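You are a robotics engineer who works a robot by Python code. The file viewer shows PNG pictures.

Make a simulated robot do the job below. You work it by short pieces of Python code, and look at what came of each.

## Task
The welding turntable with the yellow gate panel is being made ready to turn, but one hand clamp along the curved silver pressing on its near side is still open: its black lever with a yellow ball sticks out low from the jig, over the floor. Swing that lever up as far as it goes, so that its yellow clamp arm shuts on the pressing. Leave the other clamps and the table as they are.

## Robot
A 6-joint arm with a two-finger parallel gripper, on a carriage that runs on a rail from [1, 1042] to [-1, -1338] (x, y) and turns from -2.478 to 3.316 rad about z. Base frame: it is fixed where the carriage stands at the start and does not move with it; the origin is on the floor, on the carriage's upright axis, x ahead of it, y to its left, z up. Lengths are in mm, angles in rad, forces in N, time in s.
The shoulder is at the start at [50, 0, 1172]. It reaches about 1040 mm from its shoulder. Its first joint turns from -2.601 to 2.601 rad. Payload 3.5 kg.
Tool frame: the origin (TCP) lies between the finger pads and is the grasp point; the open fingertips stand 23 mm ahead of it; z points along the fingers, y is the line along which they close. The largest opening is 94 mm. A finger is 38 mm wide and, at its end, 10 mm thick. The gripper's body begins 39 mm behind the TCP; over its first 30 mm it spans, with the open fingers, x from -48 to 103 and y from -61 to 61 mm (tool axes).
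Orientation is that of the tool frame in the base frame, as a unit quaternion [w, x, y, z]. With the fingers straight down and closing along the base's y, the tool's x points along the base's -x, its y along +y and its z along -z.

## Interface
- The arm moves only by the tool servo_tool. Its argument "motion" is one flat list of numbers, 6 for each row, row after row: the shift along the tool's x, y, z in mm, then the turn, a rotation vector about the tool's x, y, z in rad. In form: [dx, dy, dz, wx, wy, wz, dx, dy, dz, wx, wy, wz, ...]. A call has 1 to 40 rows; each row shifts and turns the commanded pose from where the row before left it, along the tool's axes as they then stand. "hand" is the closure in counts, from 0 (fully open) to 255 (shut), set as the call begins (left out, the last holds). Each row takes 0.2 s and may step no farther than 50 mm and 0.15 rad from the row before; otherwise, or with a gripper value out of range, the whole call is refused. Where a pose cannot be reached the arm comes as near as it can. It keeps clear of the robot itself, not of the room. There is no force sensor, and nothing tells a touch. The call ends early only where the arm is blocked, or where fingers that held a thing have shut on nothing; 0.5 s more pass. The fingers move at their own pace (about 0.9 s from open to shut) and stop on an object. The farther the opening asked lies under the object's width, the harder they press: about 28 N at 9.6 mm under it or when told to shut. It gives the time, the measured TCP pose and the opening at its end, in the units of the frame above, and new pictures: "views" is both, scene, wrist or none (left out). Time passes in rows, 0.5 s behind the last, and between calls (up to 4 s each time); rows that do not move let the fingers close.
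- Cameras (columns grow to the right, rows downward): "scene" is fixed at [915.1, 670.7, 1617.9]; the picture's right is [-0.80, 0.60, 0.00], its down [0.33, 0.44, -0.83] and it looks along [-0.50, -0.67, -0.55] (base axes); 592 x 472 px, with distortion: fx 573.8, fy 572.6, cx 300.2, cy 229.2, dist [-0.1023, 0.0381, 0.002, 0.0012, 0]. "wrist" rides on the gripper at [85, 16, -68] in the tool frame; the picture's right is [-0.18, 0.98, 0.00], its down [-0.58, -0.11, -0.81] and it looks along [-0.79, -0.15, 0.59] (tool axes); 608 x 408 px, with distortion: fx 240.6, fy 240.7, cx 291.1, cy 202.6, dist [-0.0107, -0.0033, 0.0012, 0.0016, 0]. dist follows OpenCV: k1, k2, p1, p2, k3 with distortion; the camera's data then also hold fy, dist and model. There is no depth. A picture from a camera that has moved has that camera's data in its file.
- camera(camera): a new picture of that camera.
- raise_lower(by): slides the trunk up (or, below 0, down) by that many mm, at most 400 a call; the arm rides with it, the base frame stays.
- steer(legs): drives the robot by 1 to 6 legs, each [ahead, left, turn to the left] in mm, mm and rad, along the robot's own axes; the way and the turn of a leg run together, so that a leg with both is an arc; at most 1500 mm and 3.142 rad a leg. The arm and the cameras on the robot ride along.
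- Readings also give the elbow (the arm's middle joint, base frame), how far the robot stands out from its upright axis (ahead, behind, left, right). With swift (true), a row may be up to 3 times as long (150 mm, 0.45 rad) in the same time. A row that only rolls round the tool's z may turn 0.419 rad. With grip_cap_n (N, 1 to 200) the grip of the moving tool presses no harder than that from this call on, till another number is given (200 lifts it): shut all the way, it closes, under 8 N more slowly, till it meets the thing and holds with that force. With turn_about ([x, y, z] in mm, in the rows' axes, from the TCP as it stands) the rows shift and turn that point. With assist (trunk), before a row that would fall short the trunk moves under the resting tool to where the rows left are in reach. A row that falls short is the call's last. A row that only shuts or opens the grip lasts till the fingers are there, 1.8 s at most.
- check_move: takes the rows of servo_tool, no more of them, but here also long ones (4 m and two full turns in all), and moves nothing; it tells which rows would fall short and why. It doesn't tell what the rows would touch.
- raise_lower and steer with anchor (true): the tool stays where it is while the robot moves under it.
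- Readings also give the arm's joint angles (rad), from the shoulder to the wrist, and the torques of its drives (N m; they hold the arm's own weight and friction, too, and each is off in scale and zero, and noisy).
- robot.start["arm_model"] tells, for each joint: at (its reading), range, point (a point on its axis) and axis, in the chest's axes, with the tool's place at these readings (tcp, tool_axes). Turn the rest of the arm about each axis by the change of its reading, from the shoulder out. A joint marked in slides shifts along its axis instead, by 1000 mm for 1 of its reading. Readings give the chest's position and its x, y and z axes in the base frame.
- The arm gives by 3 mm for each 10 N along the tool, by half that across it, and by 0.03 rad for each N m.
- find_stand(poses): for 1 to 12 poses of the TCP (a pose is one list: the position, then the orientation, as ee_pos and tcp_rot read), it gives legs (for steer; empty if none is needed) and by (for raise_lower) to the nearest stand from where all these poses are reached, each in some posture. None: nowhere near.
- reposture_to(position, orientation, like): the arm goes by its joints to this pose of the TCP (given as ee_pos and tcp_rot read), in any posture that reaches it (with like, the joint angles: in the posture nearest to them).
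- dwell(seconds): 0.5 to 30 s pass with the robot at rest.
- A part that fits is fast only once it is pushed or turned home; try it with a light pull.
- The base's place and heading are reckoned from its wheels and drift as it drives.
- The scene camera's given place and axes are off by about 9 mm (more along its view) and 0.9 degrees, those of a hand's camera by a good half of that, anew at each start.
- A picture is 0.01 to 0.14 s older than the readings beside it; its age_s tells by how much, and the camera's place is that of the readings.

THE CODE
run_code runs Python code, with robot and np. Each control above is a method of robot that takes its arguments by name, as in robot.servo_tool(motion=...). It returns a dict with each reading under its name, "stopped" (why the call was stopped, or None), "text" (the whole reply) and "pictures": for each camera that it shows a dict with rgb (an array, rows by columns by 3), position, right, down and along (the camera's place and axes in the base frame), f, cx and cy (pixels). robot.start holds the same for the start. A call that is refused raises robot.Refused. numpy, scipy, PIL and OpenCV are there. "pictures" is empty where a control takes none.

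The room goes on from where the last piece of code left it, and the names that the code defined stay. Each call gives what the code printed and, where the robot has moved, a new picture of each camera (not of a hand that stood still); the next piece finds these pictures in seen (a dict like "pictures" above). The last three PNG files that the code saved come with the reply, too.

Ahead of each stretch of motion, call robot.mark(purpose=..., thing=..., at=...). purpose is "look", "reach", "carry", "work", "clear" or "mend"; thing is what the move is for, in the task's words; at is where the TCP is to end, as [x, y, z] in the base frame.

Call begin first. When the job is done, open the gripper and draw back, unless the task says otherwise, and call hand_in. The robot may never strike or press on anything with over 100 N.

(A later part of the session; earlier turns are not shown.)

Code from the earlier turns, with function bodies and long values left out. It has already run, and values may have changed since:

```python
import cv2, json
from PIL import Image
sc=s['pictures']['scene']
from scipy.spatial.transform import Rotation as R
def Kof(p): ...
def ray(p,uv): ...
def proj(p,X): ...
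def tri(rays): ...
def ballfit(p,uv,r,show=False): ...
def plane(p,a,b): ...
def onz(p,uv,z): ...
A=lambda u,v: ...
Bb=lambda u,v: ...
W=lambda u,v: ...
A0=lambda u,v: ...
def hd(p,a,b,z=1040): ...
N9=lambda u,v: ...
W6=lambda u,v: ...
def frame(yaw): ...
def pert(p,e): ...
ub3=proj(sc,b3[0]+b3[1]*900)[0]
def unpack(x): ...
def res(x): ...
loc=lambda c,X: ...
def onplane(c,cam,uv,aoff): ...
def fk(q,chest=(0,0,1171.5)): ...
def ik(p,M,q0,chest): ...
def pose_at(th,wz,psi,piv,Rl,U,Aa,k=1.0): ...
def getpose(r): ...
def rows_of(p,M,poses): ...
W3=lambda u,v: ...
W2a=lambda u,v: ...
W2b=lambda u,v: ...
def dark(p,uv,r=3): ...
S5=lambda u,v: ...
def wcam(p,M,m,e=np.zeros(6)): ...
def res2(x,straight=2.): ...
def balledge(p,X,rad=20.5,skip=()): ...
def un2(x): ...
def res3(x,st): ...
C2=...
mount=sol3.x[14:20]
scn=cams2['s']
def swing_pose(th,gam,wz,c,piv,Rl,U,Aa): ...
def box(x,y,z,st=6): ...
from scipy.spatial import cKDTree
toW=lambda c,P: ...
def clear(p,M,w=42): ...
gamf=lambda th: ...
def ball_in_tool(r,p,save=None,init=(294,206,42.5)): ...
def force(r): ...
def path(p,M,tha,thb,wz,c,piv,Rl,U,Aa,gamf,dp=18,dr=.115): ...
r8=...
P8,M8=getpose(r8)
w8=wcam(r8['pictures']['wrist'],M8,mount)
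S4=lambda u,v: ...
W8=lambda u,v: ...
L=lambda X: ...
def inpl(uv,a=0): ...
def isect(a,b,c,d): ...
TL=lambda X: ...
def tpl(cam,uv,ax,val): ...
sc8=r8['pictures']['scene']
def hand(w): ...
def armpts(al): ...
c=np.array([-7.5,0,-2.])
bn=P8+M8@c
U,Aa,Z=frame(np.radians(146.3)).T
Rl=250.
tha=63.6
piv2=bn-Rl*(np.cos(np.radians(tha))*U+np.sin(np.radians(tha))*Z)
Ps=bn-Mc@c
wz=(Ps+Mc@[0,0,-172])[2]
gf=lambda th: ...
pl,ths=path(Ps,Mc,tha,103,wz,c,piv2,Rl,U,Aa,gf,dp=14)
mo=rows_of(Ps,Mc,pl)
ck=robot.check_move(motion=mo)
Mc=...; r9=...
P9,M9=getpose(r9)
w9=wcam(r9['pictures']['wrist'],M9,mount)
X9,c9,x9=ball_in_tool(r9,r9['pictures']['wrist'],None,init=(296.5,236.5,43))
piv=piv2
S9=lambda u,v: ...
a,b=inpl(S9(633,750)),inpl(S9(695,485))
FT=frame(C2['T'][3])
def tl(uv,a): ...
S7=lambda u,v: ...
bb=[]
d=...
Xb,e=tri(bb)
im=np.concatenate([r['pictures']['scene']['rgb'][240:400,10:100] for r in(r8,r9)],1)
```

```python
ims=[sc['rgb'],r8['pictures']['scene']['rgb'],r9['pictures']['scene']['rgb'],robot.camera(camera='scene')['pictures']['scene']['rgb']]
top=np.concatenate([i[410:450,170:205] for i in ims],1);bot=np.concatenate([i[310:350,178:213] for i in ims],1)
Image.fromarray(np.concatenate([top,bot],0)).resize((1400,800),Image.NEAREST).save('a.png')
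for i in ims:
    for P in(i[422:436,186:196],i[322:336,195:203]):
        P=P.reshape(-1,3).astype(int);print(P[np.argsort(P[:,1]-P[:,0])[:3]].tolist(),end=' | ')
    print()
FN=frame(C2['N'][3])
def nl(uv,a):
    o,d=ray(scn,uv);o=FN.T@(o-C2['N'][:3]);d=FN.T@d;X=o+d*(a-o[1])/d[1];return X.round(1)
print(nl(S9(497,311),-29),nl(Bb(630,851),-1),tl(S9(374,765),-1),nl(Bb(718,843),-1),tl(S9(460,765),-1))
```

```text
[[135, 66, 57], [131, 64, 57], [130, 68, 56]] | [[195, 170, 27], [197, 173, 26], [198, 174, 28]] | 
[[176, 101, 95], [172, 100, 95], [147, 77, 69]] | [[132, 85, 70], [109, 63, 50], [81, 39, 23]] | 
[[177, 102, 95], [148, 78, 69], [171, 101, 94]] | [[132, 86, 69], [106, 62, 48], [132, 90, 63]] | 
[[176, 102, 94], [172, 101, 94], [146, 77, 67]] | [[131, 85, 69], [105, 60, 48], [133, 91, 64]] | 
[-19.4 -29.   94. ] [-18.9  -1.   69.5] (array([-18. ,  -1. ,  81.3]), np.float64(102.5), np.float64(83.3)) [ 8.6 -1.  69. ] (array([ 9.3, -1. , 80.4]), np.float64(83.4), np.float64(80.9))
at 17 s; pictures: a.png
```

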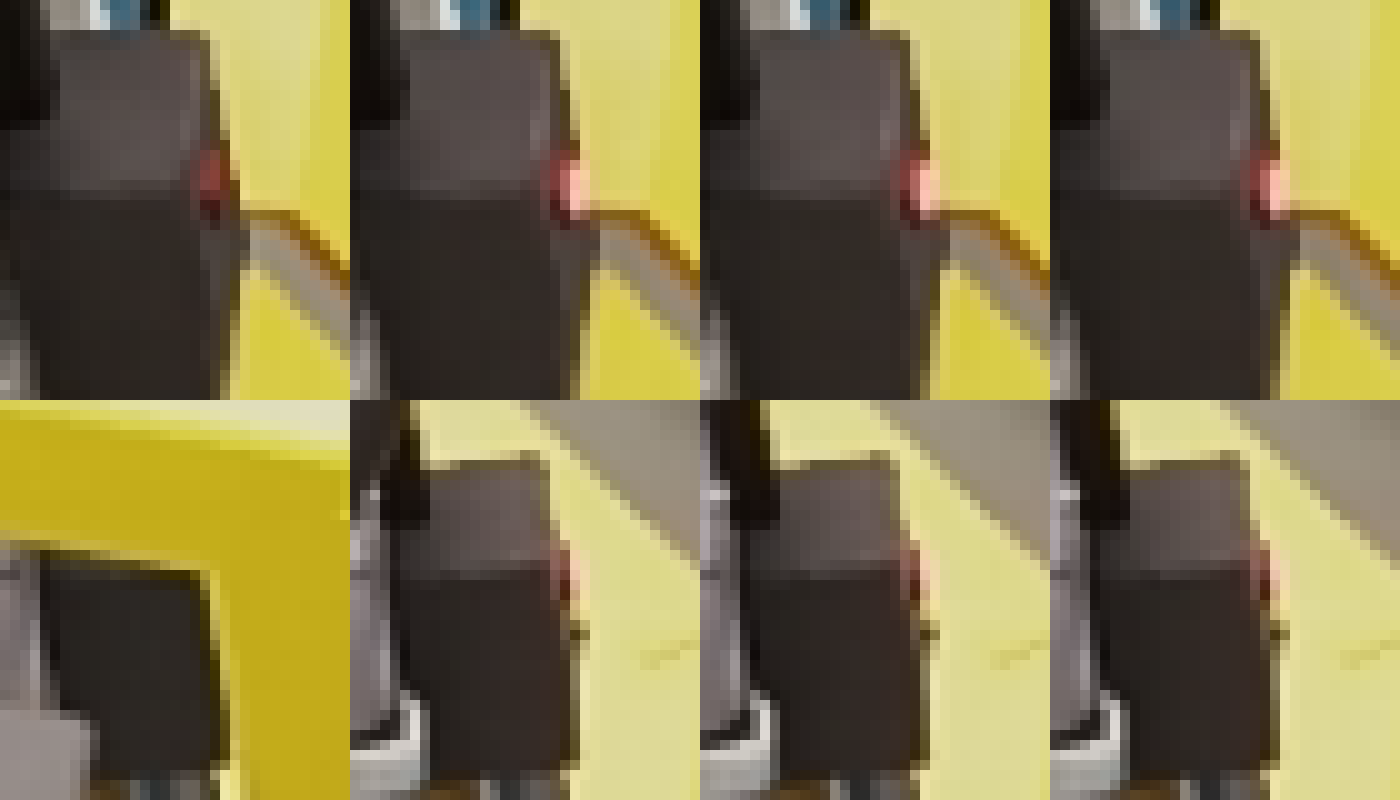

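```python
bk=-M9[:,2].copy();bk[2]=0;bk/=np.linalg.norm(bk)
pl=[(P9+bk*d,M9) for d in(12,35,65,95,120,135)];mo=[0.]*6+rows_of(P9,M9,pl)
ck=robot.check_move(motion=mo);print(ck['text'],clear(P9,M9,94))
if 'every row' in ck['text']:
    robot.mark(purpose='clear',thing='black lever with the yellow ball',at=[float(v) for v in pl[-1][0]])
    r10=robot.servo_tool(motion=mo,hand=0,views='both');print(r10['text'])
```

```text
every row is in reach {'fing': (59, 102), 'body': (111, 114), 'motor': (104, 125), 'cam': (136, 147), 'wrist': (156, 143)}
clock: 19.5
ee_pos: [555.4, 79.5, 1180.2]
tcp_rot: [0.094, 0.67, -0.023, 0.736]
grip_width: 93.9
joint angles: [-0.785, 0.0, 0.038, 0.038, -1.696, -0.956, -1.59]
joint torques: [0.39, -0.05, 0.28, 0.15, -0.83, -0.07, -0.01]
elbow: [317.1, 39.2, 1161.8]
joints allow a turn about the tool's z of: [4.538, -1.396]
trunk travel left (down, up): [-688.0, 282.0]
robot x, y, heading: [-0.6, -232.6, 0.006]
stands out: [590.0, 287.0, 1484.0, 1317.0]
chest position: [-0.7, -232.1, 1161.8]
chest axes: [[1.0, 0.0037, 0.0], [-0.0037, 1.0, 0.0], [0.0, 0.0, 1.0]]
at 20 s; pictures: scene, wrist
```

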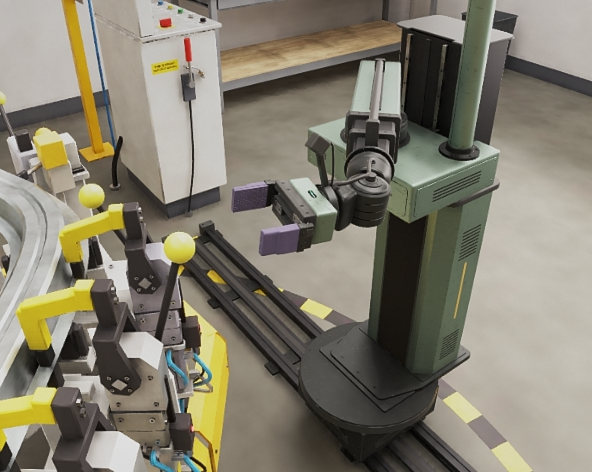

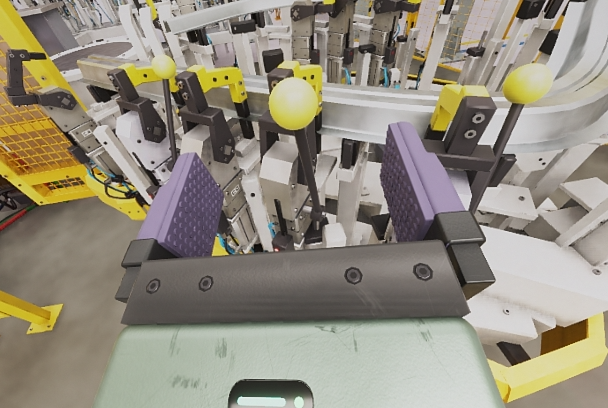

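```python
robot.dwell(seconds=2);sf=robot.camera(camera='scene')['pictures']['scene']
for p_ in(r10['pictures']['scene'],sf):
    q=dict(scn);q['rgb']=p_['rgb'];o,d=ray(q,(179,247));uv=balledge(q,o+d*790,21)[3];b=inpl(uv);print(uv,b,np.degrees(np.arctan2(b[2],b[0])))
    print('nb ball',proj(sc,sc['position']+ballfit(p_,(91.5,196),15)[1]*900),ub3)
Image.fromarray(np.concatenate([i[80:472,0:240] for i in(sc['rgb'],r9['pictures']['scene']['rgb'],sf['rgb'])],1)).resize((1800,980),Image.BICUBIC).save('a.png')
```

```text
[178.944 247.164] [ 76.828   0.    236.366] 71.99378617505374
nb ball [[ 91.006 195.896]] [ 91.058 196.046]
[178.923 247.158] [ 76.802   0.    236.376] 72.00028072373883
nb ball [[ 91.021 195.972]] [ 91.058 196.046]
at 22 s; pictures: scene, wrist, a.png
```

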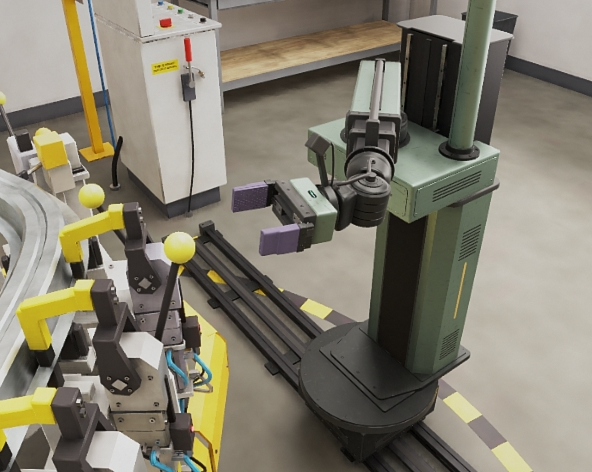

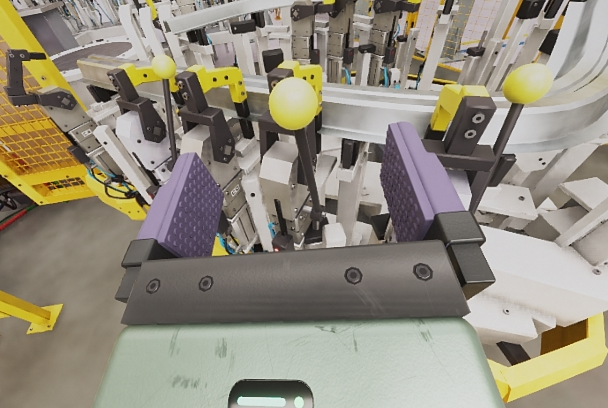

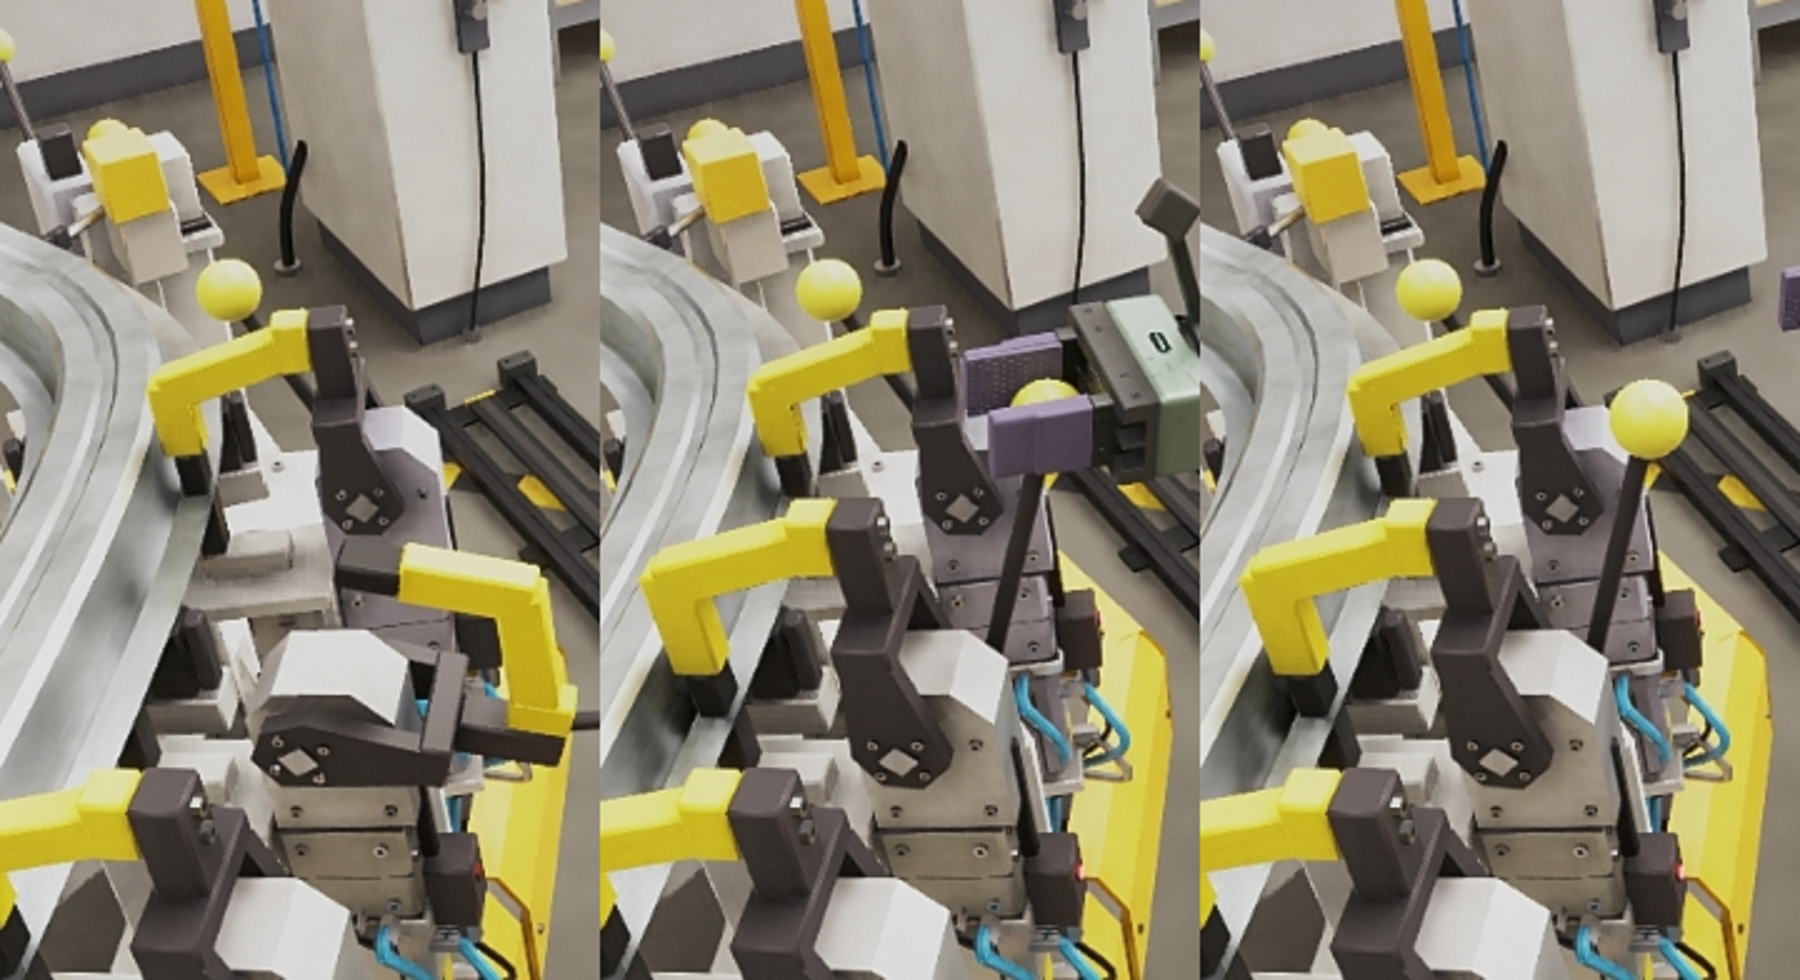

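Request:
hand_in()

```text
Handed in.
```

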